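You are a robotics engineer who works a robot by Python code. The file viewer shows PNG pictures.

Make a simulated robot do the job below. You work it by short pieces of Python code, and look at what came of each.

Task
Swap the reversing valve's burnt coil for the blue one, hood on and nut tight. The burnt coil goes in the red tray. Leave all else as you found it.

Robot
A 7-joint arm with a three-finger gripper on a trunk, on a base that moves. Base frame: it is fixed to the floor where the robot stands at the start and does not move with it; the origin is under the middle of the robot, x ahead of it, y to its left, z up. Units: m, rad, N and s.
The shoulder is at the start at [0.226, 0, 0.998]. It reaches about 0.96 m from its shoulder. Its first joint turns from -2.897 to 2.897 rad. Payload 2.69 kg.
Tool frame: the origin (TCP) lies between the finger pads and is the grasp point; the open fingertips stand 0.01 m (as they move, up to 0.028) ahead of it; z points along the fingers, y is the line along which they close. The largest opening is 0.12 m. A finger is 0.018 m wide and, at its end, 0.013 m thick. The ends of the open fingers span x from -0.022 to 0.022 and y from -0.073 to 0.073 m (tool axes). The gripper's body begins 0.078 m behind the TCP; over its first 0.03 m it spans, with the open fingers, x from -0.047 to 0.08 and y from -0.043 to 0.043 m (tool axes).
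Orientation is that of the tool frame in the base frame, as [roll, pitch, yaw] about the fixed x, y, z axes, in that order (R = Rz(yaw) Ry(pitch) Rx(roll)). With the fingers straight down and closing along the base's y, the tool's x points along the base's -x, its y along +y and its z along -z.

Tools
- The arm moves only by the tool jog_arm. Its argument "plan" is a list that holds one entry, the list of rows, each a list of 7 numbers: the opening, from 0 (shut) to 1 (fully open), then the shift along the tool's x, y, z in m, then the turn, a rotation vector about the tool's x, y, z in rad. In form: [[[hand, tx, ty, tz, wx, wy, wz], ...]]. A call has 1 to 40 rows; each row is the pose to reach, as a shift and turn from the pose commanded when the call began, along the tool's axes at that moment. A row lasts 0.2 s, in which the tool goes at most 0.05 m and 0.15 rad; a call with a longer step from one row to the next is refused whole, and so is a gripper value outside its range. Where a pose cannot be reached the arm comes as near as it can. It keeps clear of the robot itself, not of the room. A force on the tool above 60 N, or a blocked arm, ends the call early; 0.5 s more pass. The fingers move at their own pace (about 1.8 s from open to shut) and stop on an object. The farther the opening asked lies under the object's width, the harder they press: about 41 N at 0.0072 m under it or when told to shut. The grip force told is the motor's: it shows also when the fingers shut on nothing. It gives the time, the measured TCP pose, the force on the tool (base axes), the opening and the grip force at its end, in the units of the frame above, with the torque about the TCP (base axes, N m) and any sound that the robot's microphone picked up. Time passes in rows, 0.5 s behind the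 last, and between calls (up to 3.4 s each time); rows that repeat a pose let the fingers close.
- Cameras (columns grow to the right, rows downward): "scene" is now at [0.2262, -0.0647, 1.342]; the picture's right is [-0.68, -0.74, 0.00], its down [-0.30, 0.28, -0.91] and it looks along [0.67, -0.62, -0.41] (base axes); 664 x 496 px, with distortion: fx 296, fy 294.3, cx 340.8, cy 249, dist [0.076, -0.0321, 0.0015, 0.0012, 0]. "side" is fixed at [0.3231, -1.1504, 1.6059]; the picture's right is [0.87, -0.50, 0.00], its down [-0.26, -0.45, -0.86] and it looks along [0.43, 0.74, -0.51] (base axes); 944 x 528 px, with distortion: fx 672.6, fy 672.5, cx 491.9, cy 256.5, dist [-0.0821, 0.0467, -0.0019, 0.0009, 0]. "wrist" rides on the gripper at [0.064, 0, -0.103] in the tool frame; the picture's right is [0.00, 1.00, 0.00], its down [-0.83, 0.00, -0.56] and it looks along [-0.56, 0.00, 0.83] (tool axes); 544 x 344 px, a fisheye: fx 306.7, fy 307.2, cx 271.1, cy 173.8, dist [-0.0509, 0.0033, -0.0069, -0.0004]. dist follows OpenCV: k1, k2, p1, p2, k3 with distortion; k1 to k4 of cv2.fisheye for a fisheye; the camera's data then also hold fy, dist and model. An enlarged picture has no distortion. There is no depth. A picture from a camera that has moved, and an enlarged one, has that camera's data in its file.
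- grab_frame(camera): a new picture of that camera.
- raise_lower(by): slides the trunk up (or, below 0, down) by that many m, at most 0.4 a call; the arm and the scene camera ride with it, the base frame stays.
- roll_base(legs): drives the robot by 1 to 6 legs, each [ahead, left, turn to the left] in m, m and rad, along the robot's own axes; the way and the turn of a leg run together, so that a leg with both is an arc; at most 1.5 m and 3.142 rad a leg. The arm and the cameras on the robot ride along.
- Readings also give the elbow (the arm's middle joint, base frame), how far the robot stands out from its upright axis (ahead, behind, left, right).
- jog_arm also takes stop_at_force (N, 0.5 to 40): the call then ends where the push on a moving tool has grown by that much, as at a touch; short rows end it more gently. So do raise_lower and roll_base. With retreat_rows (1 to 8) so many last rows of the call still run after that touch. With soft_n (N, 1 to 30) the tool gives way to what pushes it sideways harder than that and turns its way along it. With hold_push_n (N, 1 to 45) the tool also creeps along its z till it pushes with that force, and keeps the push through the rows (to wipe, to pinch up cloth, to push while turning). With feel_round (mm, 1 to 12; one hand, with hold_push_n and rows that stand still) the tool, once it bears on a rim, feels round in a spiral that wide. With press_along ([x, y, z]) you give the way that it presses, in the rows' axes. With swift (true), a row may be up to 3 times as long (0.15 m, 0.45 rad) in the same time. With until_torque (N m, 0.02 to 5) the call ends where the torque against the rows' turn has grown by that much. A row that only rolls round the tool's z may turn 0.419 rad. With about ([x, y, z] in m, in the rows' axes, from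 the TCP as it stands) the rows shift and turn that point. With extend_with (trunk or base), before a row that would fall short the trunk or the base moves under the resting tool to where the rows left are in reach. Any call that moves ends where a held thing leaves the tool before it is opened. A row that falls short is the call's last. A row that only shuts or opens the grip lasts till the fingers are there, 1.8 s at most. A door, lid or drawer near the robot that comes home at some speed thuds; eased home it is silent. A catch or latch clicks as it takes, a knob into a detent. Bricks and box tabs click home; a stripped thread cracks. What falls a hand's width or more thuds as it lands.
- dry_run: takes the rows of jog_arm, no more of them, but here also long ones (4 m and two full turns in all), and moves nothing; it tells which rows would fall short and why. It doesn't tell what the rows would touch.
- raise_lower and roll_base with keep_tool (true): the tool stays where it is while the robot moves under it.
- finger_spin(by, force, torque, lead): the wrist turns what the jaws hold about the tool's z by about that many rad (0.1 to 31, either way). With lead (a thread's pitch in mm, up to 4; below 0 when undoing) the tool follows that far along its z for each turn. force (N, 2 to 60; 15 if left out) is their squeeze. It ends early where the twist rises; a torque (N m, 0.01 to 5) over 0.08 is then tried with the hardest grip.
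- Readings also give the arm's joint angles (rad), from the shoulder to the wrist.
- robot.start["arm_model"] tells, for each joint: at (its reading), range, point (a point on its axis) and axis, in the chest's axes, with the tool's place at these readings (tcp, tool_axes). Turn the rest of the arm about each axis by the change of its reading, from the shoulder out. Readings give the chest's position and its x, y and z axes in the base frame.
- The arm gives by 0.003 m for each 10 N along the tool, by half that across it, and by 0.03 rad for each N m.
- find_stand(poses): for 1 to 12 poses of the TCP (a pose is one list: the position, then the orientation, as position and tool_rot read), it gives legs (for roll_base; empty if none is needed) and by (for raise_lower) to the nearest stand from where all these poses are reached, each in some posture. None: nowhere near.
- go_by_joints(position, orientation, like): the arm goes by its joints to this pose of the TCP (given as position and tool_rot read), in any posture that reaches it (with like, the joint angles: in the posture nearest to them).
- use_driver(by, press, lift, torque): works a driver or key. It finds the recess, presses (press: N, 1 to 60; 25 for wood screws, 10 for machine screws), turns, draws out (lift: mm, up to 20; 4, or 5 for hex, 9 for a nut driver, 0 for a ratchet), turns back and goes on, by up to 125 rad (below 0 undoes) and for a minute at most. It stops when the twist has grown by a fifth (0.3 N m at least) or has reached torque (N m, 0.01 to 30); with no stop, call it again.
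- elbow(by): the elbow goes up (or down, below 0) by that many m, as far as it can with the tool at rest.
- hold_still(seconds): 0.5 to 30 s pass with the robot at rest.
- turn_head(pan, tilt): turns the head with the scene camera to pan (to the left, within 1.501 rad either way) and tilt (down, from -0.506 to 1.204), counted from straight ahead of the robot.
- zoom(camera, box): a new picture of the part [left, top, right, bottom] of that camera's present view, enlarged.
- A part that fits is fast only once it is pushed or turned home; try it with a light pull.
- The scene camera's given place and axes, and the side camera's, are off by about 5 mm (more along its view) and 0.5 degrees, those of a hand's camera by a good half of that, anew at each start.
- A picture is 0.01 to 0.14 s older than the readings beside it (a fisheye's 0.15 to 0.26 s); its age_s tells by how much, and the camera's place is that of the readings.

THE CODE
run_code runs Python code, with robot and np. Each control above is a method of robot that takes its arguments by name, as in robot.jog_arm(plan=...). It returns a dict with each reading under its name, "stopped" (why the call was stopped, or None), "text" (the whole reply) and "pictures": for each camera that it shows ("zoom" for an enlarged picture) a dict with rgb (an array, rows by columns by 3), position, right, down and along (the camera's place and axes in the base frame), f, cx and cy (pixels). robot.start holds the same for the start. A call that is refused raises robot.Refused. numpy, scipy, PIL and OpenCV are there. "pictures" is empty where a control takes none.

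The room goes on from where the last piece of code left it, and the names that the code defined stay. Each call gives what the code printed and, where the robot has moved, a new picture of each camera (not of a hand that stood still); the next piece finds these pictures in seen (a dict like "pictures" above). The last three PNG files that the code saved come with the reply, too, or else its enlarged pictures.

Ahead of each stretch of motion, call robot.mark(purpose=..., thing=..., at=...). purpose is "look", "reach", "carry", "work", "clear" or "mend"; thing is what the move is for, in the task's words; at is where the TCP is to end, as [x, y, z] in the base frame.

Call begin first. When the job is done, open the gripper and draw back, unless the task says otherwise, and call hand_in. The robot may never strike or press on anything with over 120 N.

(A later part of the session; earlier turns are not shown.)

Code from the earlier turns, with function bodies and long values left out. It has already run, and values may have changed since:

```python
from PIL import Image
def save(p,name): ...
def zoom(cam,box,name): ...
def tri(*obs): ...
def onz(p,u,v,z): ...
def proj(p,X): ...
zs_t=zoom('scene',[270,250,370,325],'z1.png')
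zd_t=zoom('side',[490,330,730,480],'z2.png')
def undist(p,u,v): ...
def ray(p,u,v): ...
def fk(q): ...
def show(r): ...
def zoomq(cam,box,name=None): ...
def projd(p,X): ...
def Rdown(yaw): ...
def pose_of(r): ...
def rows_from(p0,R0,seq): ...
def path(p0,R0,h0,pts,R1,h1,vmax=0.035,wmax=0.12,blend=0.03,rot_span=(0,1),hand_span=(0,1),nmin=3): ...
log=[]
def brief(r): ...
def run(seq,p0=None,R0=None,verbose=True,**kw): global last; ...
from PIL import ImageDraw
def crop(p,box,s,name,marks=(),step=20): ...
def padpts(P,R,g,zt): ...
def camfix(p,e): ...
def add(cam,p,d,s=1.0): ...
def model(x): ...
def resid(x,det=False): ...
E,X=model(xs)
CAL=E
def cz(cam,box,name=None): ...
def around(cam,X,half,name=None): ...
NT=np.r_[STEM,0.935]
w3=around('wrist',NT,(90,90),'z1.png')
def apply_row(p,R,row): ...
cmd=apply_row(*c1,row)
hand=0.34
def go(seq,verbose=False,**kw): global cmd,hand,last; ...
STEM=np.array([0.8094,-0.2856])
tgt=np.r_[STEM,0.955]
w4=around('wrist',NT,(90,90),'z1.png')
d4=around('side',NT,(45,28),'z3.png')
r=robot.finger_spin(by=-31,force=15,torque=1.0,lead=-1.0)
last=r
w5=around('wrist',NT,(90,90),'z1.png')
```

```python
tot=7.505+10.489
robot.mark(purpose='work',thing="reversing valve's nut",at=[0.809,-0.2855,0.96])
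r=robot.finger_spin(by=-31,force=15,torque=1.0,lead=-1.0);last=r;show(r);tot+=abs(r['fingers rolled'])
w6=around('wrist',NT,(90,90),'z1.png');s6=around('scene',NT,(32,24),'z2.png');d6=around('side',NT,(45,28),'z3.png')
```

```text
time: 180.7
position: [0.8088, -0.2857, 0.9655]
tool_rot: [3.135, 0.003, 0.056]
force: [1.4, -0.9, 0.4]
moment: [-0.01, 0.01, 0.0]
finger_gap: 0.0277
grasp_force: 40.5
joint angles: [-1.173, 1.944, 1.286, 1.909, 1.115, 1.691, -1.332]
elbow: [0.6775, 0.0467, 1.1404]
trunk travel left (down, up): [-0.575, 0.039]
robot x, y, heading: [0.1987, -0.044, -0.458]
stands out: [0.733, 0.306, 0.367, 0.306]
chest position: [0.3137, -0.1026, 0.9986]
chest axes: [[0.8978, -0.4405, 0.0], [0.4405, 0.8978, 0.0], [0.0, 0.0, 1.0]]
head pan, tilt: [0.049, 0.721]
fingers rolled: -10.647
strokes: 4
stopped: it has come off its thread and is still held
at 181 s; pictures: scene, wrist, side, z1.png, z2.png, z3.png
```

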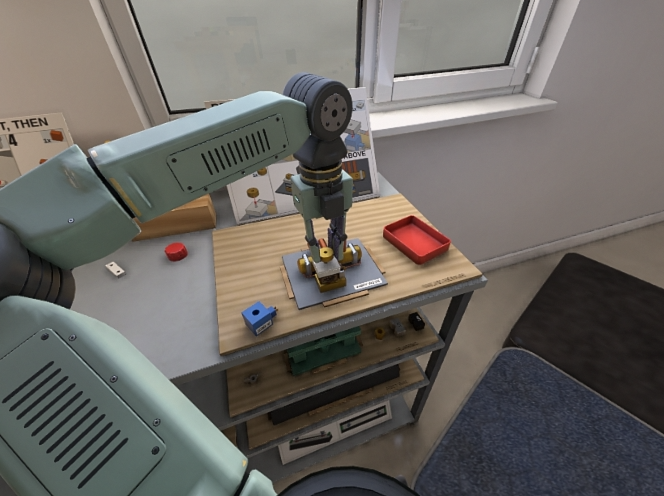

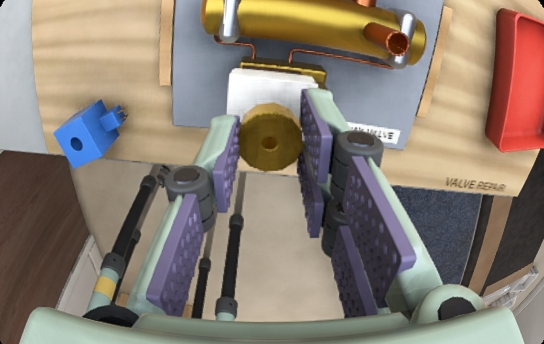

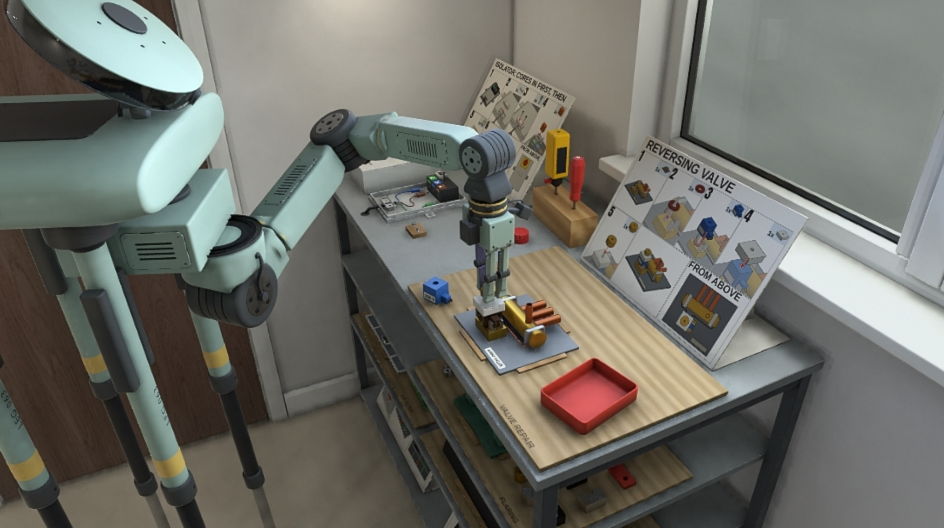

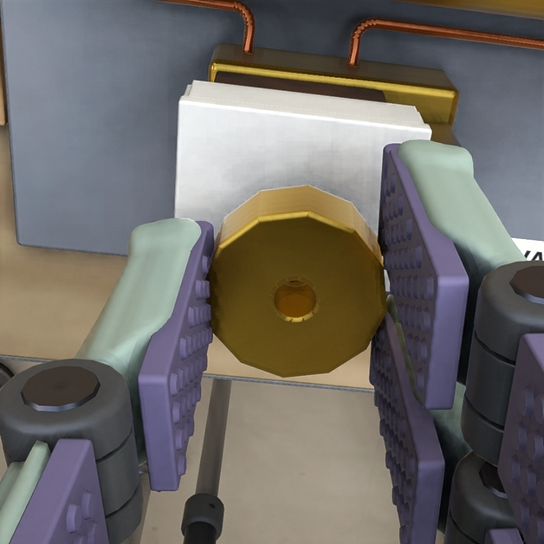

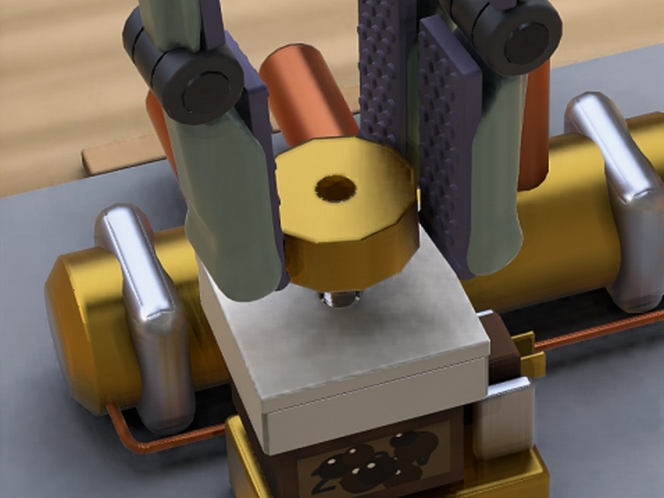

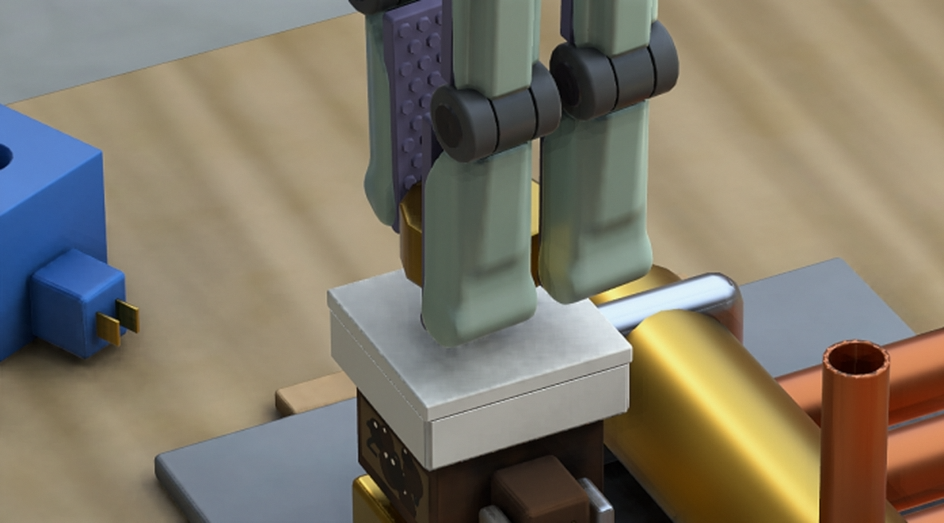

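```python
print(tri((w6,295,298),(s6,336,187)), tot)
NUT_OFF=last
cmd=pose_of(last);hand=0.0
BZ=0.8537
NP=np.array([0.905,-0.16])
RY=Rdown(-0.059)
robot.mark(purpose='carry',thing="reversing valve's nut",at=[*NP.tolist(),0.885])
seq=path(*cmd,0,[np.r_[cmd[0][:2],1.0],np.r_[NP,0.99],np.r_[NP,0.895]],RY,0,vmax=0.03,blend=0.022,rot_span=(0.2,0.8))
print(len(seq),robot.dry_run(plan=[rows_from(*cmd,seq)])['text'])
r=go(seq)
if not r['stopped']:
    seq=[(np.r_[NP,z],RY,0) for z in np.arange(0.893,0.8765,-0.002)]
    r=go(seq,stop_at_force=3)
NB=np.r_[NP,0.865]
w7=around('wrist',NB,(90,90),'z1.png');s7=around('scene',NB,(32,24),'z2.png');d7=around('side',NB,(45,28),'z3.png')
```

```text
(array([ 0.8101, -0.287 ,  0.9485]), [0.0005, 0.0005]) 28.641
14 every row is in reach
t 183.7 pos [0.9041, -0.1597, 0.8958] rot [3.139, 0.002, -0.057] F [0.1, -0.8, -0.5] M [0.01, -0.01, 0.02] gap 0.0277 grip 40.8 stopped None
time: 185.6
position: [0.905, -0.1605, 0.886]
tool_rot: [3.137, 0.002, -0.057]
force: [-0.1, 0.2, -0.1]
moment: [-0.01, 0.01, 0.01]
finger_gap: 0.0277
grasp_force: 40.4
joint angles: [-1.321, 1.761, 1.412, 1.744, 1.353, 1.689, -0.852]
elbow: [0.6578, 0.0978, 1.0701]
joints allow a turn about the tool's z of: [3.84, -2.094]
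trunk travel left (down, up): [-0.575, 0.039]
robot x, y, heading: [0.1987, -0.044, -0.458]
stands out: [0.767, 0.306, 0.401, 0.306]
chest position: [0.3142, -0.1015, 0.998]
chest axes: [[0.8978, -0.4405, 0.0], [0.4405, 0.8978, 0.0], [0.0, 0.0, 1.0]]
head pan, tilt: [0.049, 0.721]
stopped in row 7: the force on the tool changed by as much as was asked; the commanded pose now lies on the row's line, as far along as the tool got
at 186 s; pictures: scene, wrist, side, z1.png, z2.png, z3.png
```

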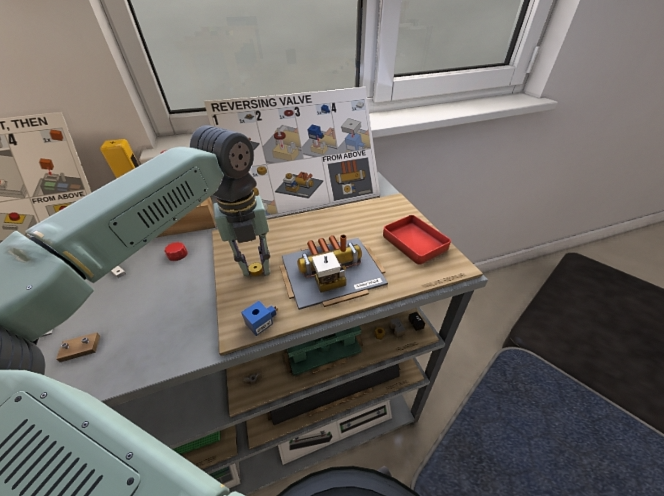

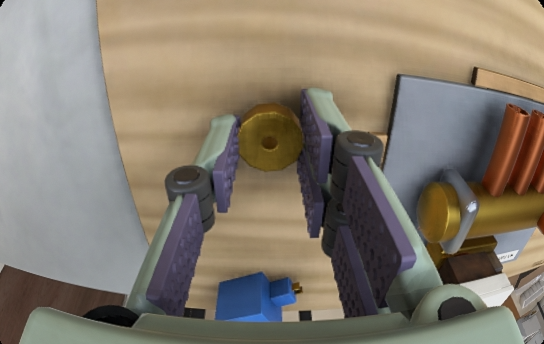

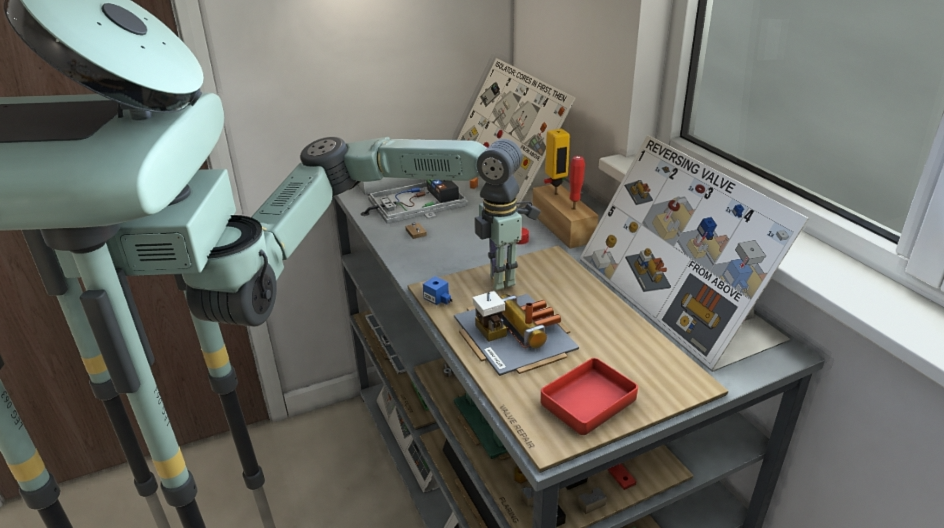

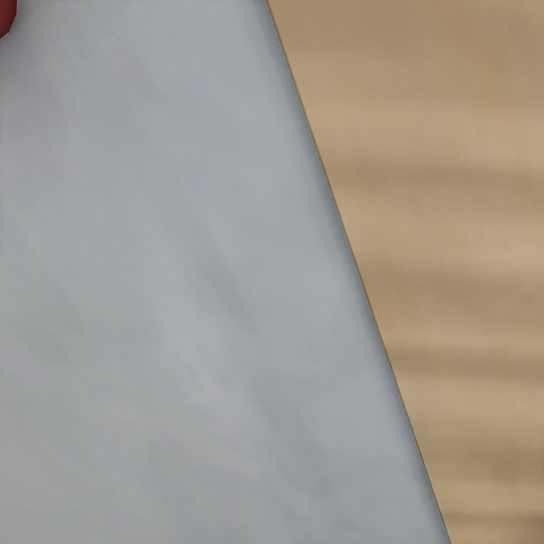

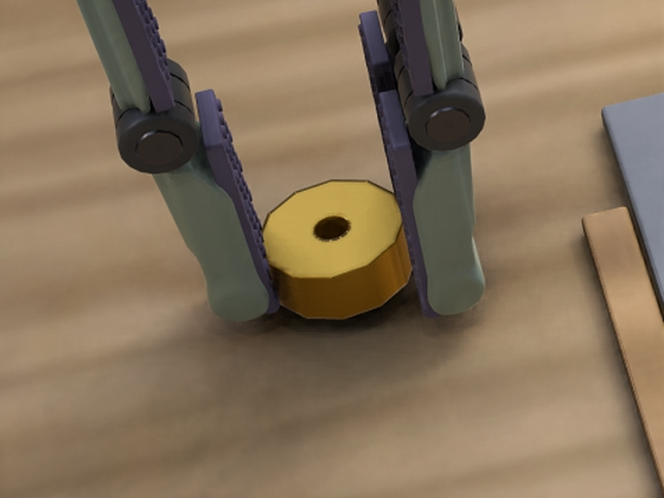

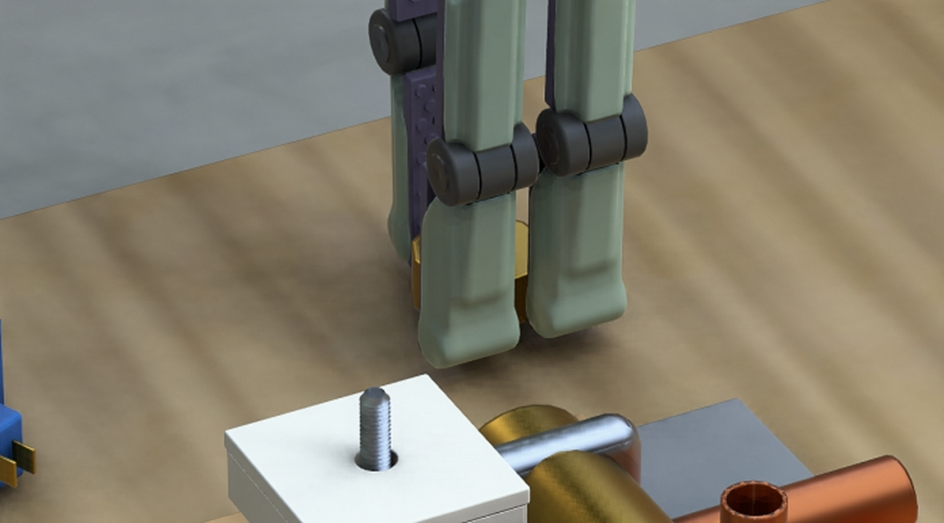

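```python
def around(cam,X,half,name=None):
    p=robot.grab_frame(camera=cam)['pictures'][cam]
    u,v=projd(camfix(p,CAL[cam]),X);h,w=p['rgb'].shape[:2]
    hx,hy=half
    return cz(cam,[max(0,u-hx),max(0,v-hy),min(w,u+hx),min(h,v+hy)],name)
w7=around('wrist',NB,(60,60),'z1.png')
s7v=around('scene',np.r_[STEM,0.915],(28,21),'z2.png');d7v=around('side',np.r_[STEM,0.915],(45,28),'z3.png')
for z in (0.866,0.869,0.872): print(z,onz(s7,332,228,z))
print(robot.hold_still(seconds=0.5)['text'] if False else '')
```

```text
0.866 [ 0.911  -0.1609  0.866 ]
0.869 [ 0.9077 -0.1608  0.869 ]
0.872 [ 0.9044 -0.1608  0.872 ]
at 186 s; pictures: z1.png, z2.png, z3.png
```

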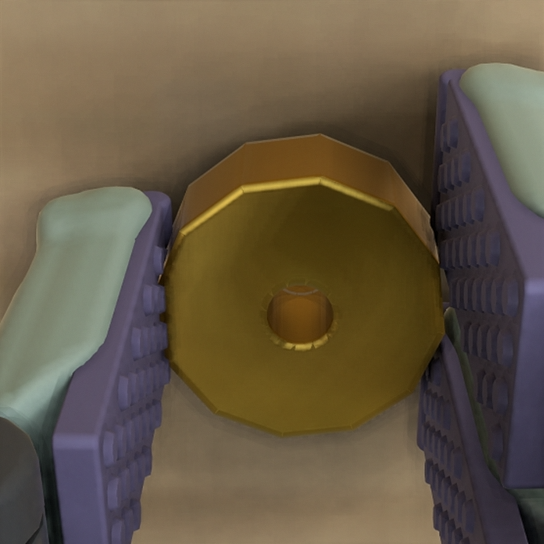

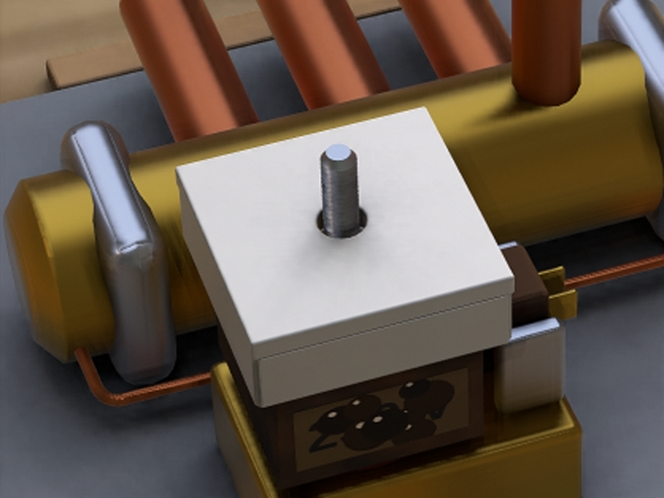

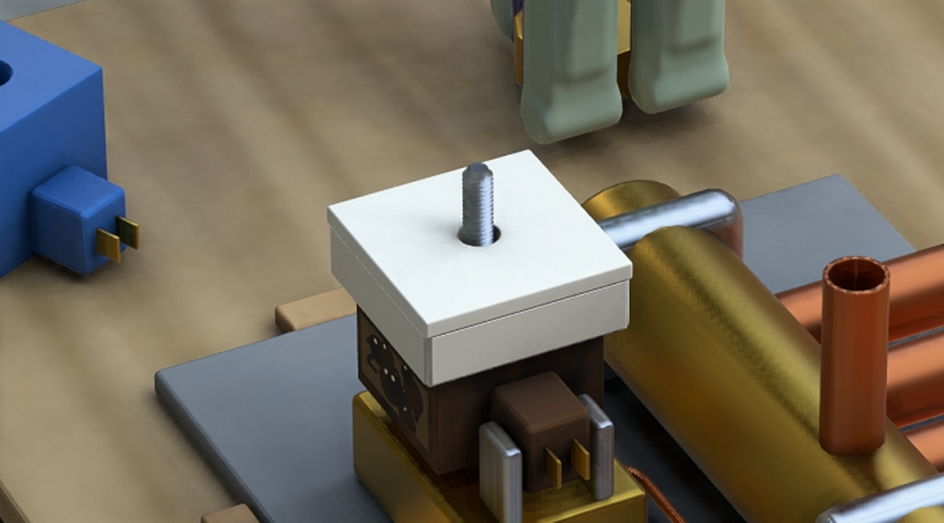

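```python
def patches(items,name,r=14,s=8,cols=6):
    ims=[]
    for lab,p,uv in items:
        u,v=int(round(uv[0])),int(round(uv[1]))
        im=Image.fromarray(p['rgb']).crop((u-r,v-r,u+r+1,v+r+1)).resize(((2*r+1)*s,)*2,Image.BICUBIC)
        d=ImageDraw.Draw(im);x=(uv[0]-u+r+0.5)*s;y=(uv[1]-v+r+0.5)*s
        d.line([x-6,y,x+6,y],fill=(255,0,0));d.line([x,y-6,x,y+6],fill=(255,0,0))
        d.text((2,2),'%s %.1f,%.1f'%(lab,uv[0],uv[1]),fill=(0,255,0));ims.append(im)
    W=(2*r+1)*s;rows=(len(ims)+cols-1)//cols
    o=Image.new('RGB',(W*cols,W*rows))
    for i,im in enumerate(ims): o.paste(im,(W*(i%cols),W*(i//cols)))
    o.save(name)
new=[('w3 h-+',w3,(345,236)),('w3 h--',w3,(102,304)),('w3 h+-',w3,(177,502)),('w4 h--',w4,(315,63)),('w4 h+-',w4,(114,208)),('w4 h++',w4,(251,385)),
('w5 h+-',w5,(217,71)),('w5 h-+',w5,(328,379)),('w6 h++',w6,(179,98)),('w6 h+-',w6,(431,126)),
('s7v h-+',s7v,(252,343)),('s7v h--',s7v,(513,276)),('s7v h++',s7v,(176,169)),('s7v h+-',s7v,(423,107)),('s7v stud',s7v,(338,152)),
('d7v h-+',d7v,(327,207)),('d7v h--',d7v,(427,323)),('d7v h+-',d7v,(632,263)),('d7v h++',d7v,(528,150)),('d7v stud',d7v,(477,168))]
patches(new,'z1.png',cols=5)
for l,p,uv in new:
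    k=l.split()[1]
    if k in X: print(l,np.round(proj(p,X[k])-uv,1))
```

```text
w3 h-+ [-5.6  4.2]
w3 h-- [-8.7 -0.8]
w3 h+- [-7.   1.6]
w4 h-- [-0.9 12.8]
w4 h+- [-12.2  12.4]
w4 h++ [-4.3  5.9]
w5 h+- [-19.3   9.8]
w5 h-+ [-16.    6.2]
w6 h++ [-5.6  4.2]
w6 h+- [-5.3  7.3]
s7v h-+ [0.2 0.1]
s7v h-- [0.7 0.4]
s7v h++ [ 1.2 -3.5]
s7v h+- [ 3.4 -1.3]
d7v h-+ [ 0.1 -0.3]
d7v h-- [-2.6  1. ]
d7v h+- [-1.2  1.5]
d7v h++ [1.1 0.4]
at 186 s; pictures: z1.png
```

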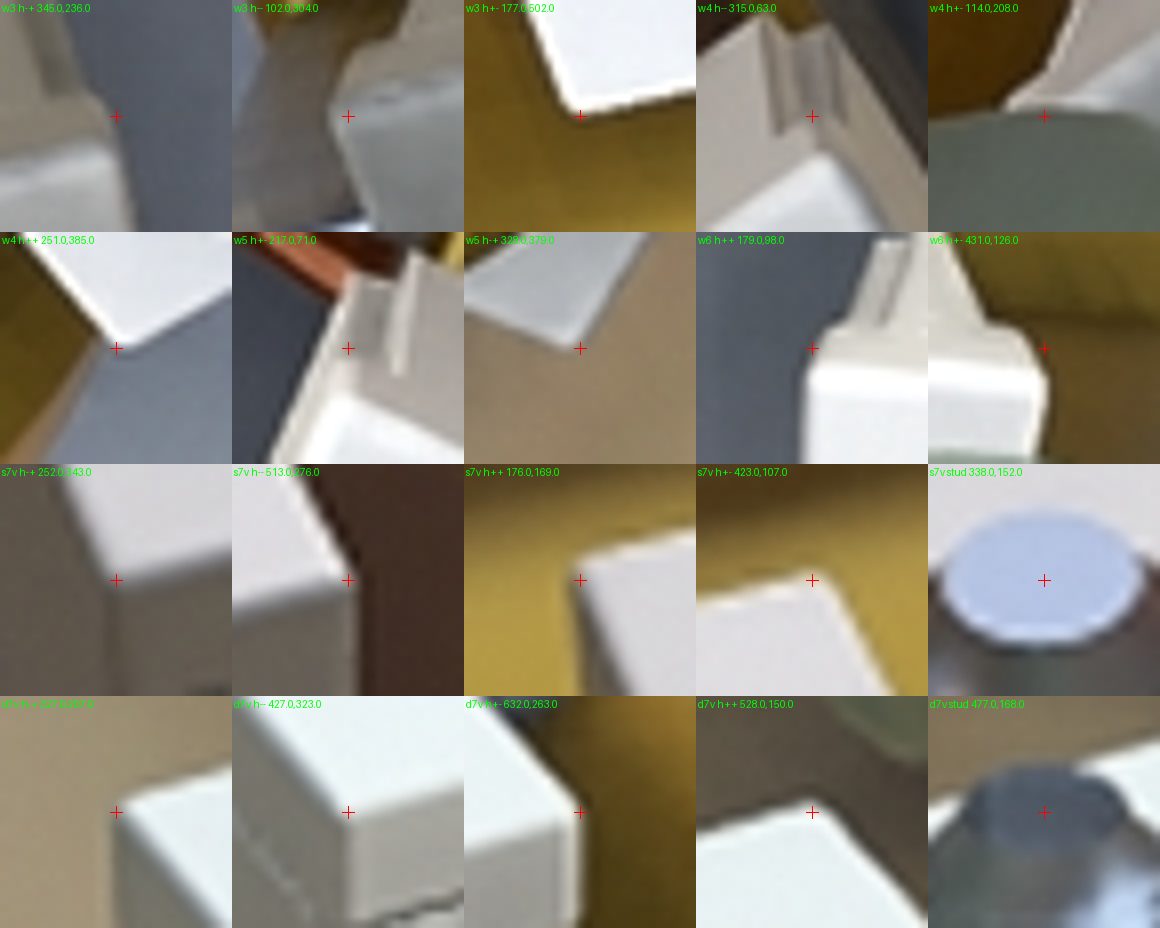

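```python
NUT_DOWN=last
cmd=(np.r_[NP,0.886],RY)
STEM=np.array([0.809,-0.2856])
robot.mark(purpose='clear',thing="reversing valve's nut",at=[*NP.tolist(),0.886])
r=go([(np.r_[NP,0.8853],RY,0.0),(np.r_[NP,0.8853],RY,0.34)])
tgt=np.r_[STEM,0.9386]
robot.mark(purpose='reach',thing="hood",at=tgt.tolist())
seq=path(*cmd,0.34,[np.r_[NP,0.985],np.r_[STEM,0.99],tgt],RY,0.47,vmax=0.03,blend=0.03,hand_span=(0.05,0.5))
r=go(seq)
HT=np.r_[STEM,0.92]
w8=around('wrist',HT,(90,90),'z1.png');s8=around('scene',HT,(32,24),'z2.png');d8=around('side',HT,(45,28),'z3.png')
```

```text
t 186.2 pos [0.9057, -0.1615, 0.8857] rot [3.137, 0.002, -0.057] F [-0.1, -0.2, -0.4] M [0.01, -0.02, -0.02] gap 0.0408 grip 0.1 stopped None
t 189.5 pos [0.8092, -0.2827, 0.9371] rot [-3.14, 0.001, -0.059] F [0.7, 0.7, 0.1] M [0.03, -0.02, -0.02] gap 0.0563 grip 0.1 stopped None
at 190 s; pictures: scene, wrist, side, z1.png, z2.png, z3.png
```

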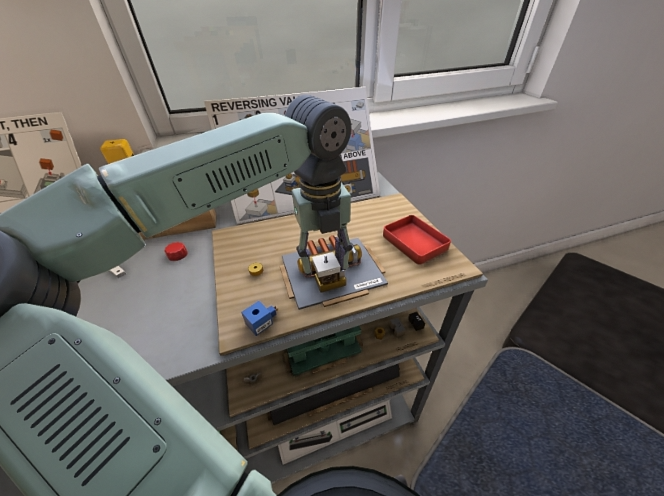

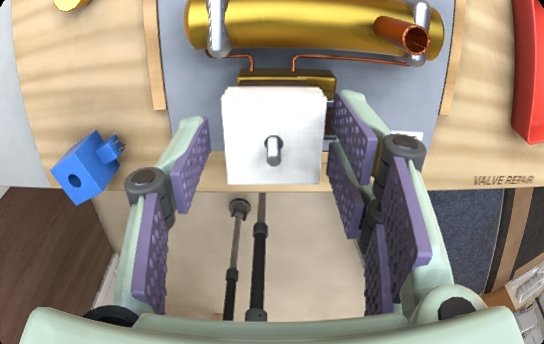

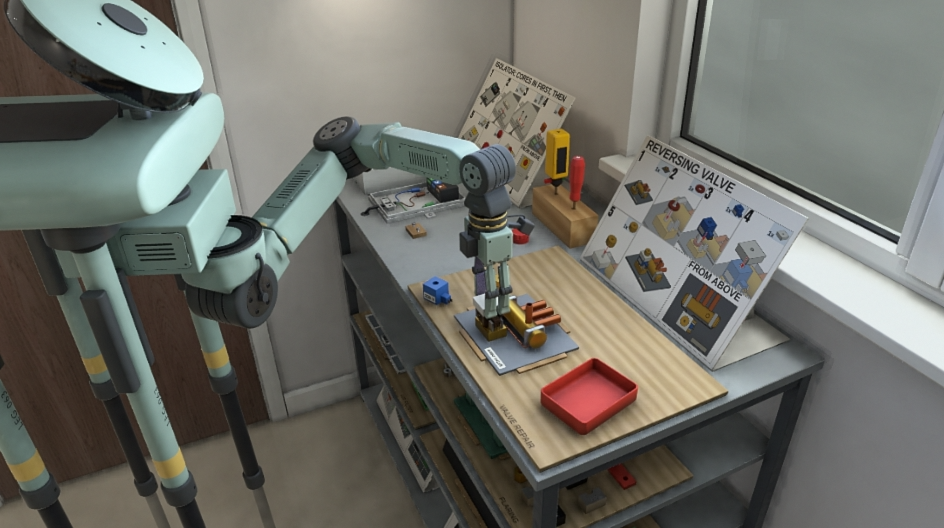

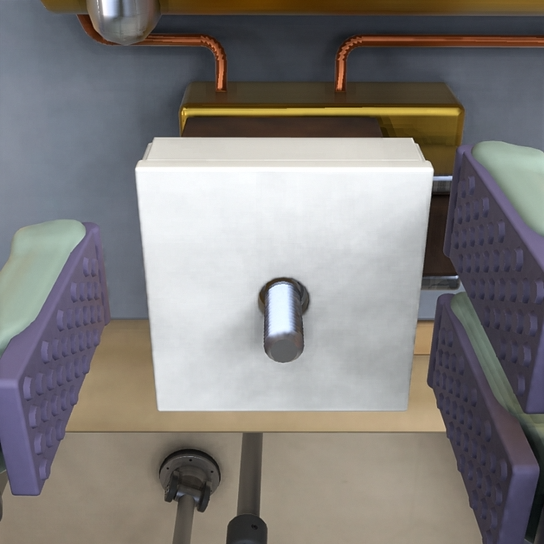

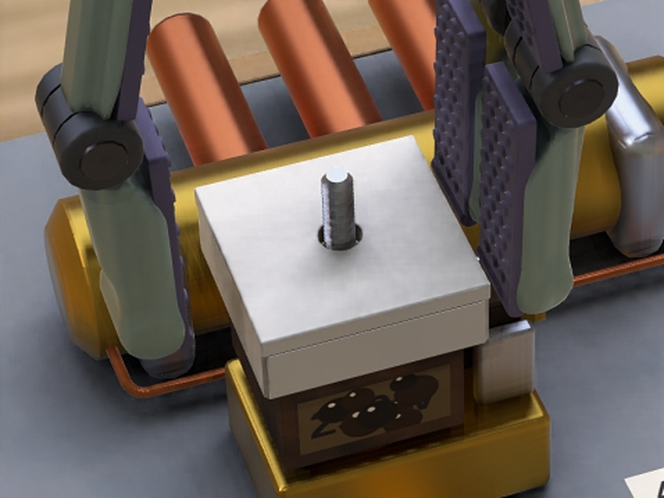

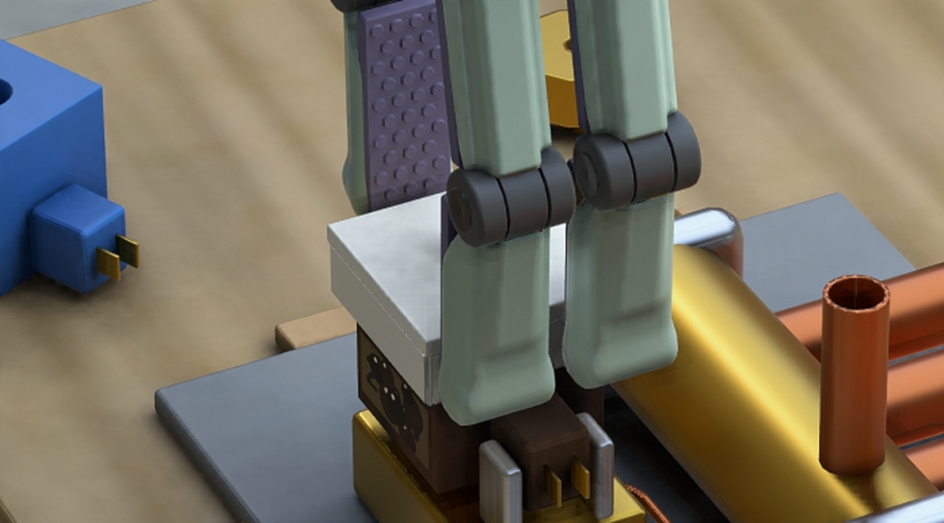

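```python
# re-anchor the tracked command on what the cameras show
cmd=(np.array([0.8092,-0.2836,0.938]),RY)
tgt=np.array([0.8092,-0.2856,0.9383])
robot.mark(purpose='reach',thing="hood",at=tgt.tolist())
r=go([(tgt,RY,0.40),(tgt,RY,0.325),(tgt,RY,0.325),(tgt,RY,0.325)],verbose=True)
HOOD_GRIP=last
w9=around('wrist',HT,(90,90),'z1.png');s9=around('scene',HT,(32,24),'z2.png');d9=around('side',HT,(45,28),'z3.png')
```

```text
time: 190.8
position: [0.8097, -0.286, 0.9388]
tool_rot: [-3.14, 0.001, -0.059]
force: [-1.4, 0.4, -0.5]
mean force: [0.21, -0.23, -0.23]
moment: [-0.02, 0.02, -0.01]
finger_gap: 0.0436
grasp_force: 23.3
joint angles: [-1.166, 1.904, 1.318, 1.941, 1.166, 1.674, -1.237]
elbow: [0.6823, 0.0502, 1.1216]
joints allow a turn about the tool's z of: [4.363, -1.396]
trunk travel left (down, up): [-0.575, 0.039]
robot x, y, heading: [0.1987, -0.044, -0.458]
stands out: [0.737, 0.306, 0.37, 0.306]
chest position: [0.3142, -0.1015, 0.998]
chest axes: [[0.8978, -0.4405, 0.0], [0.4405, 0.8978, 0.0], [0.0, 0.0, 1.0]]
head pan, tilt: [0.049, 0.721]
at 191 s; pictures: scene, wrist, side, z1.png, z2.png, z3.png
```

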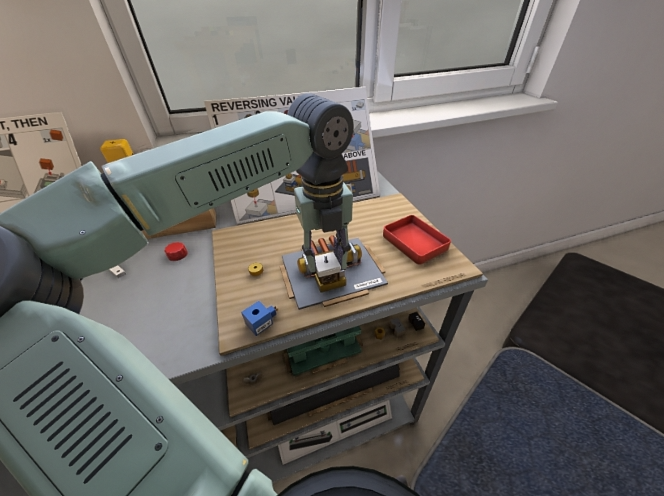

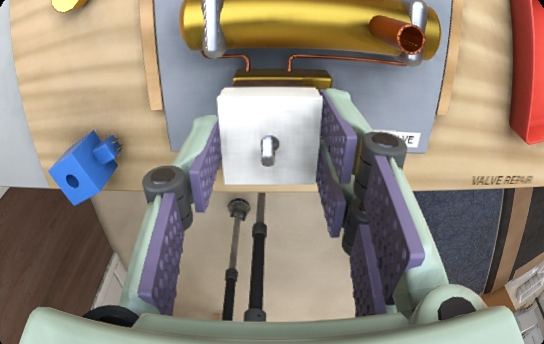

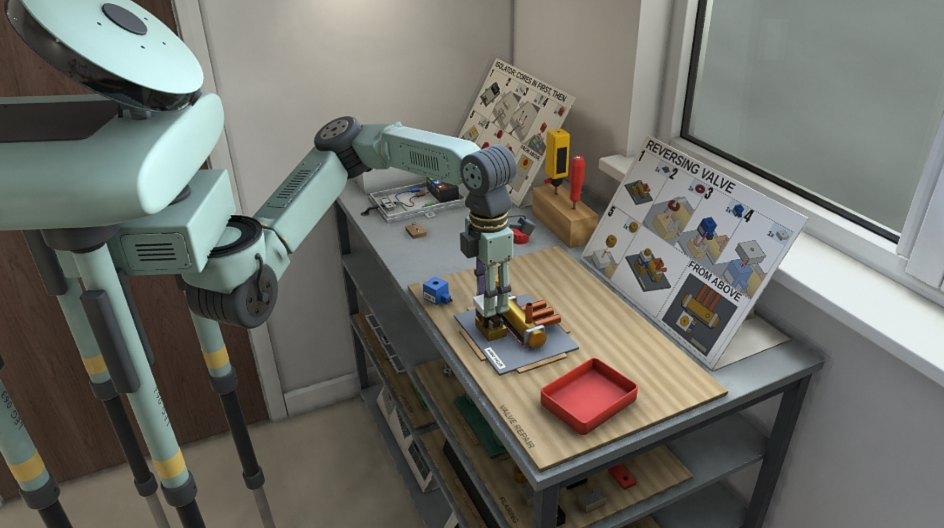

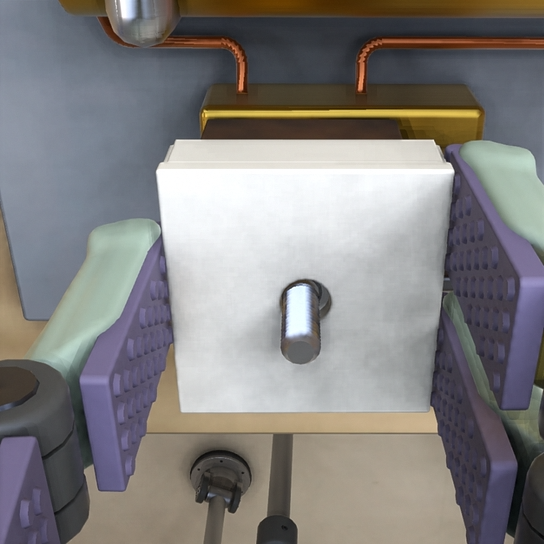

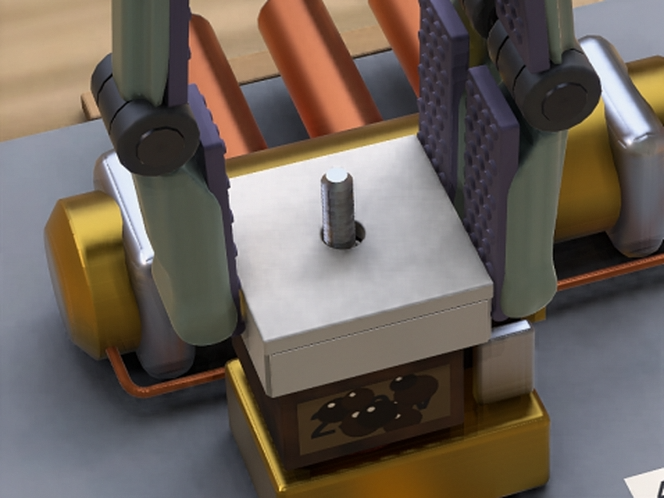

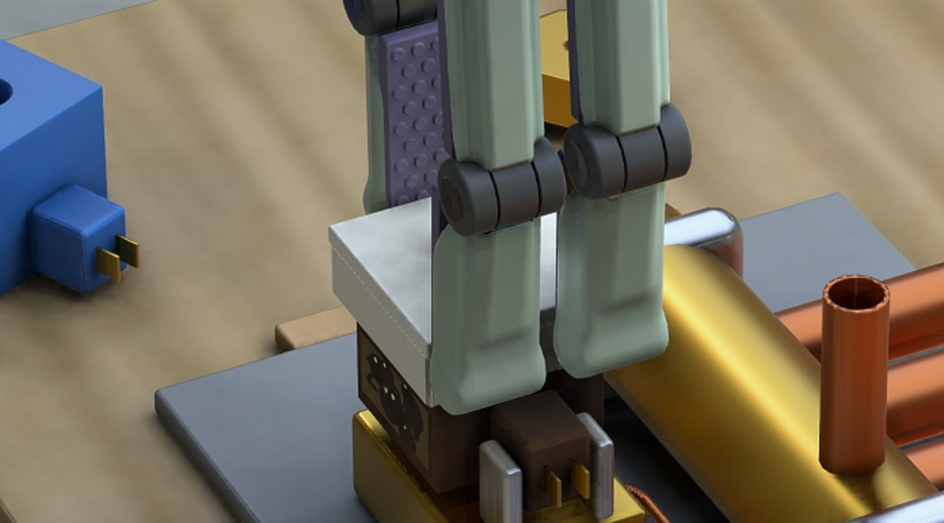

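```python
HP=np.array([0.845,-0.16]);HG=0.325
robot.mark(purpose='carry',thing="hood",at=[*HP.tolist(),0.8835])
S0=np.array([0.8092,-0.2851])
r=go([(np.r_[S0,z],RY,HG) for z in np.linspace(0.943,0.973,7)],stop_at_force=8)
d10=around('side',HT,(45,28),'z1.png')
if not r['stopped']:
    seq=path(*cmd,HG,[np.r_[S0,0.99],np.r_[HP,0.985],np.r_[HP,0.892]],RY,HG,vmax=0.03,blend=0.03)
    r=go(seq)
    if not r['stopped']:
        r=go([(np.r_[HP,z],RY,HG) for z in np.arange(0.8905,0.879,-0.0015)],stop_at_force=3)
s10=around('scene',np.r_[STEM,0.905],(28,21),'z2.png');d10=around('side',np.r_[STEM,0.905],(45,28),'z3.png')
s10h=around('scene',np.r_[HP,0.865],(32,24),'z1.png')
```

```text
t 192.7 pos [0.8082, -0.2872, 0.9746] rot [-3.14, -0.001, -0.059] F [1.0, 0.1, -0.4] M [-0.03, 0.01, 0.01] gap 0.0436 grip 23.4 stopped None
t 195.6 pos [0.8468, -0.1612, 0.8945] rot [-3.14, -0.001, -0.059] F [0.5, 0.2, 0.1] M [0.0, -0.01, 0.03] gap 0.0436 grip 23.2 stopped None
time: 197.5
position: [0.8457, -0.1615, 0.8844]
tool_rot: [-3.14, 0.001, -0.059]
force: [0.0, 0.6, 0.8]
moment: [0.0, -0.04, 0.04]
finger_gap: 0.0436
grasp_force: 23.4
joint angles: [-1.424, 1.759, 1.365, 1.96, 1.318, 1.688, -0.967]
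elbow: [0.6312, 0.1253, 1.0694]
joints allow a turn about the tool's z of: [4.014, -2.094]
trunk travel left (down, up): [-0.573, 0.04]
robot x, y, heading: [0.1987, -0.044, -0.458]
stands out: [0.715, 0.306, 0.415, 0.306]
chest position: [0.3134, -0.1015, 0.9953]
chest axes: [[0.8978, -0.4405, 0.0], [0.4405, 0.8978, 0.0], [0.0, 0.0, 1.0]]
head pan, tilt: [0.049, 0.721]
stopped in row 7: the force on the tool changed by as much as was asked; the commanded pose now lies on the row's line, as far along as the tool got
at 198 s; pictures: scene, wrist, side, z2.png, z3.png, z1.png
```

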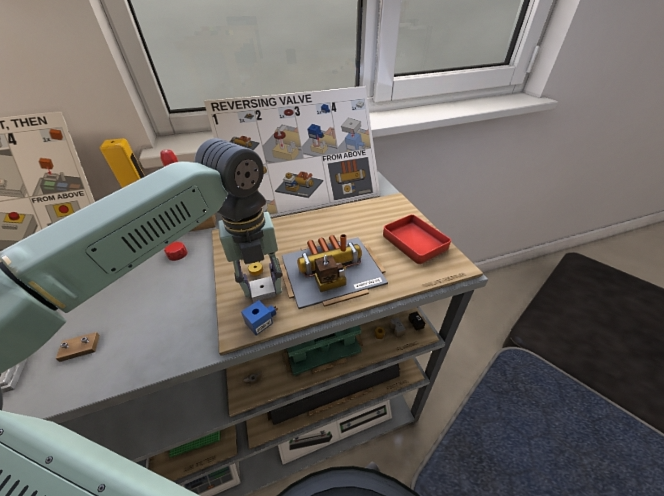

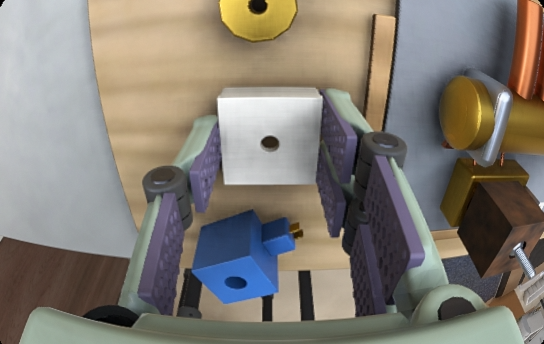

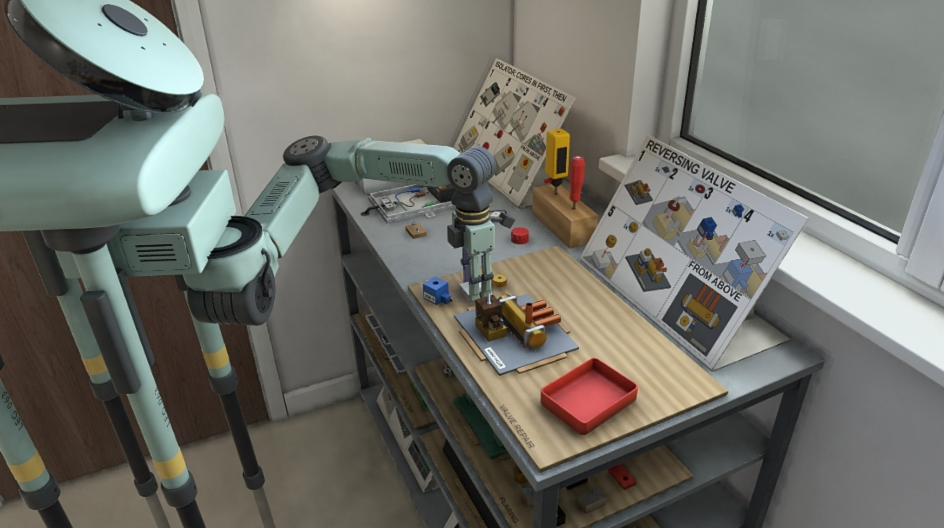

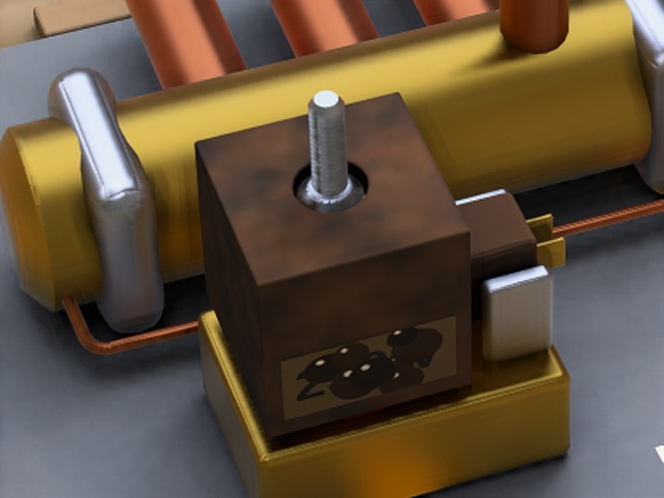

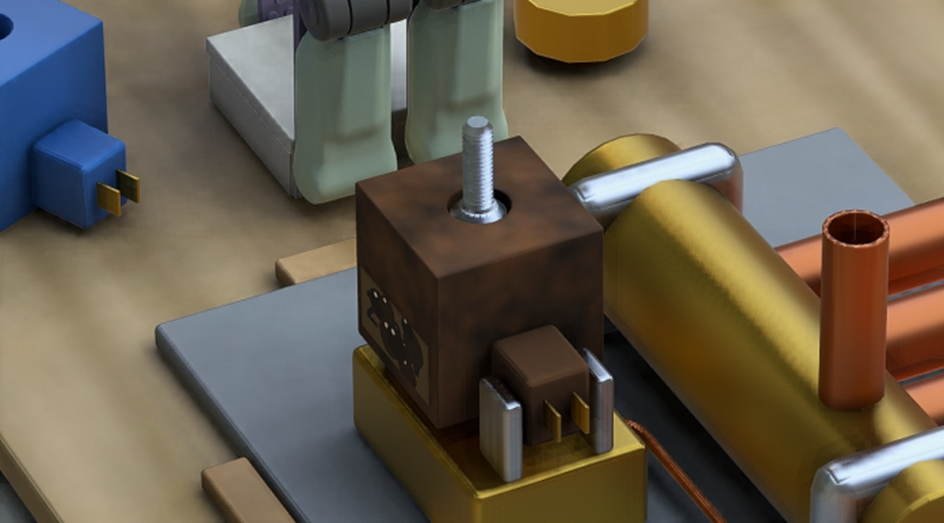

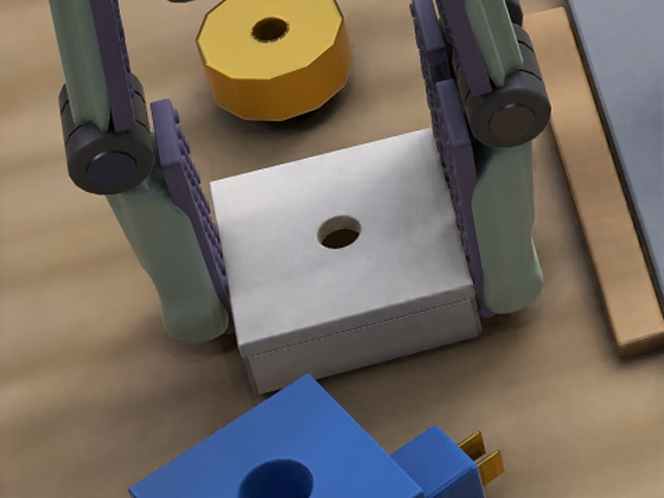

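```python
pts={'-+':((256,285),(356,183)),'--':((470,234),(437,278)),'+-':((400,92),(604,229)),'++':((195,143),(521,136)),
'plug top -x out':((537,241),(529,385)),'stud':((326,99),(477,122)),'bot --':((471,384),(439,428)),'tab top -x out':((551,268),(513,405)),'brass top --':((569,373),(478,497)),'brass top -+':((262,462),(354,349))}
C={}
for k,(a,b) in pts.items(): C[k],e=tri((s10,*a),(d10,*b));print(k,C[k],e)
cc=np.mean([C[k] for k in('-+','--','+-','++')],0);print(cc)
e1=(C['+-']-C['--']+C['++']-C['-+'])/2;e2=(C['-+']-C['--']+C['++']-C['+-'])/2
print(np.linalg.norm(e1),np.linalg.norm(e2),np.arctan2(e1[1],e1[0]),np.arctan2(-e2[0],e2[1]))
e2=C['brass top -+']-C['brass top --'];print('brass yaw',np.arctan2(-e2[0],e2[1]))
print('tray',[tri((camfix(zs_t,CAL['scene']),*a),(camfix(zd_t,CAL['side']),*b))[0] for a,b in (((318,298),(233,205)),((455,206),(378,318)),((256,131),(563,190)),((117,207),(411,97)))])
```

```text
-+ [ 0.7932 -0.2671  0.919 ] [0.0001, 0.0001]
-- [ 0.7911 -0.3026  0.9188] [0.0003, 0.0003]
+- [ 0.8265 -0.3048  0.9191] [0.0002, 0.0002]
++ [ 0.8285 -0.2692  0.9189] [0.0002, 0.0002]
plug top -x out [ 0.8018 -0.3192  0.9007] [0.0001, 0.0001]
stud [ 0.8095 -0.2859  0.9385] [0.0001, 0.0001]
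bot -- [ 0.7913 -0.3025  0.8835] [0.0002, 0.0002]
tab top -x out [ 0.7978 -0.3199  0.8979] [0.0002, 0.0002]
brass top -- [ 0.7902 -0.3201  0.8794] [0.0001, 0.0001]
brass top -+ [ 0.7927 -0.2658  0.8786] [0.0, 0.0]
[ 0.8098 -0.2859  0.9189]
0.03545317108131351 0.03559804465946816 -0.05975503299931469 -0.05874557811146466
brass yaw -0.04681311098876879
tray [array([ 0.7875, -0.4939,  0.8834]), array([ 0.8027, -0.586 ,  0.8844]), array([ 0.9248, -0.5635,  0.8843]), array([ 0.9066, -0.4724,  0.884 ])]
at 198 s; pictures: none, as the robot has not moved
```

```python
HOOD_DOWN=last
cmd=(np.r_[HP,0.8840],RY)
robot.mark(purpose='clear',thing="hood",at=[*HP.tolist(),0.884])
r=go([(np.r_[HP,0.8837],RY,HG),(np.r_[HP,0.8837],RY,0.46)])
tgt=np.array([0.8094,-0.2860,0.9325])
robot.mark(purpose='reach',thing="burnt coil",at=tgt.tolist())
seq=path(*cmd,0.46,[np.r_[HP,0.985],np.r_[tgt[:2],0.99],tgt],RY,0.41,vmax=0.03,blend=0.03,hand_span=(0.3,0.7))
r=go(seq)
CT=np.r_[STEM,0.915]
w11=around('wrist',CT,(90,90),'z1.png');s11=around('scene',CT,(32,24),'z2.png');d11=around('side',CT,(45,28),'z3.png')
```

```text
t 198.2 pos [0.8446, -0.1627, 0.8845] rot [-3.14, 0.001, -0.059] F [-0.4, 0.1, 0.3] M [-0.01, -0.01, -0.01] gap 0.0552 grip 0.2 stopped None
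t 201.3 pos [0.809, -0.2886, 0.9337] rot [3.14, 0.002, -0.057] F [1.0, -0.7, 0.9] M [0.0, -0.02, 0.03] gap 0.0486 grip 0.0 stopped None
at 201 s; pictures: scene, wrist, side, z1.png, z2.png, z3.png
```

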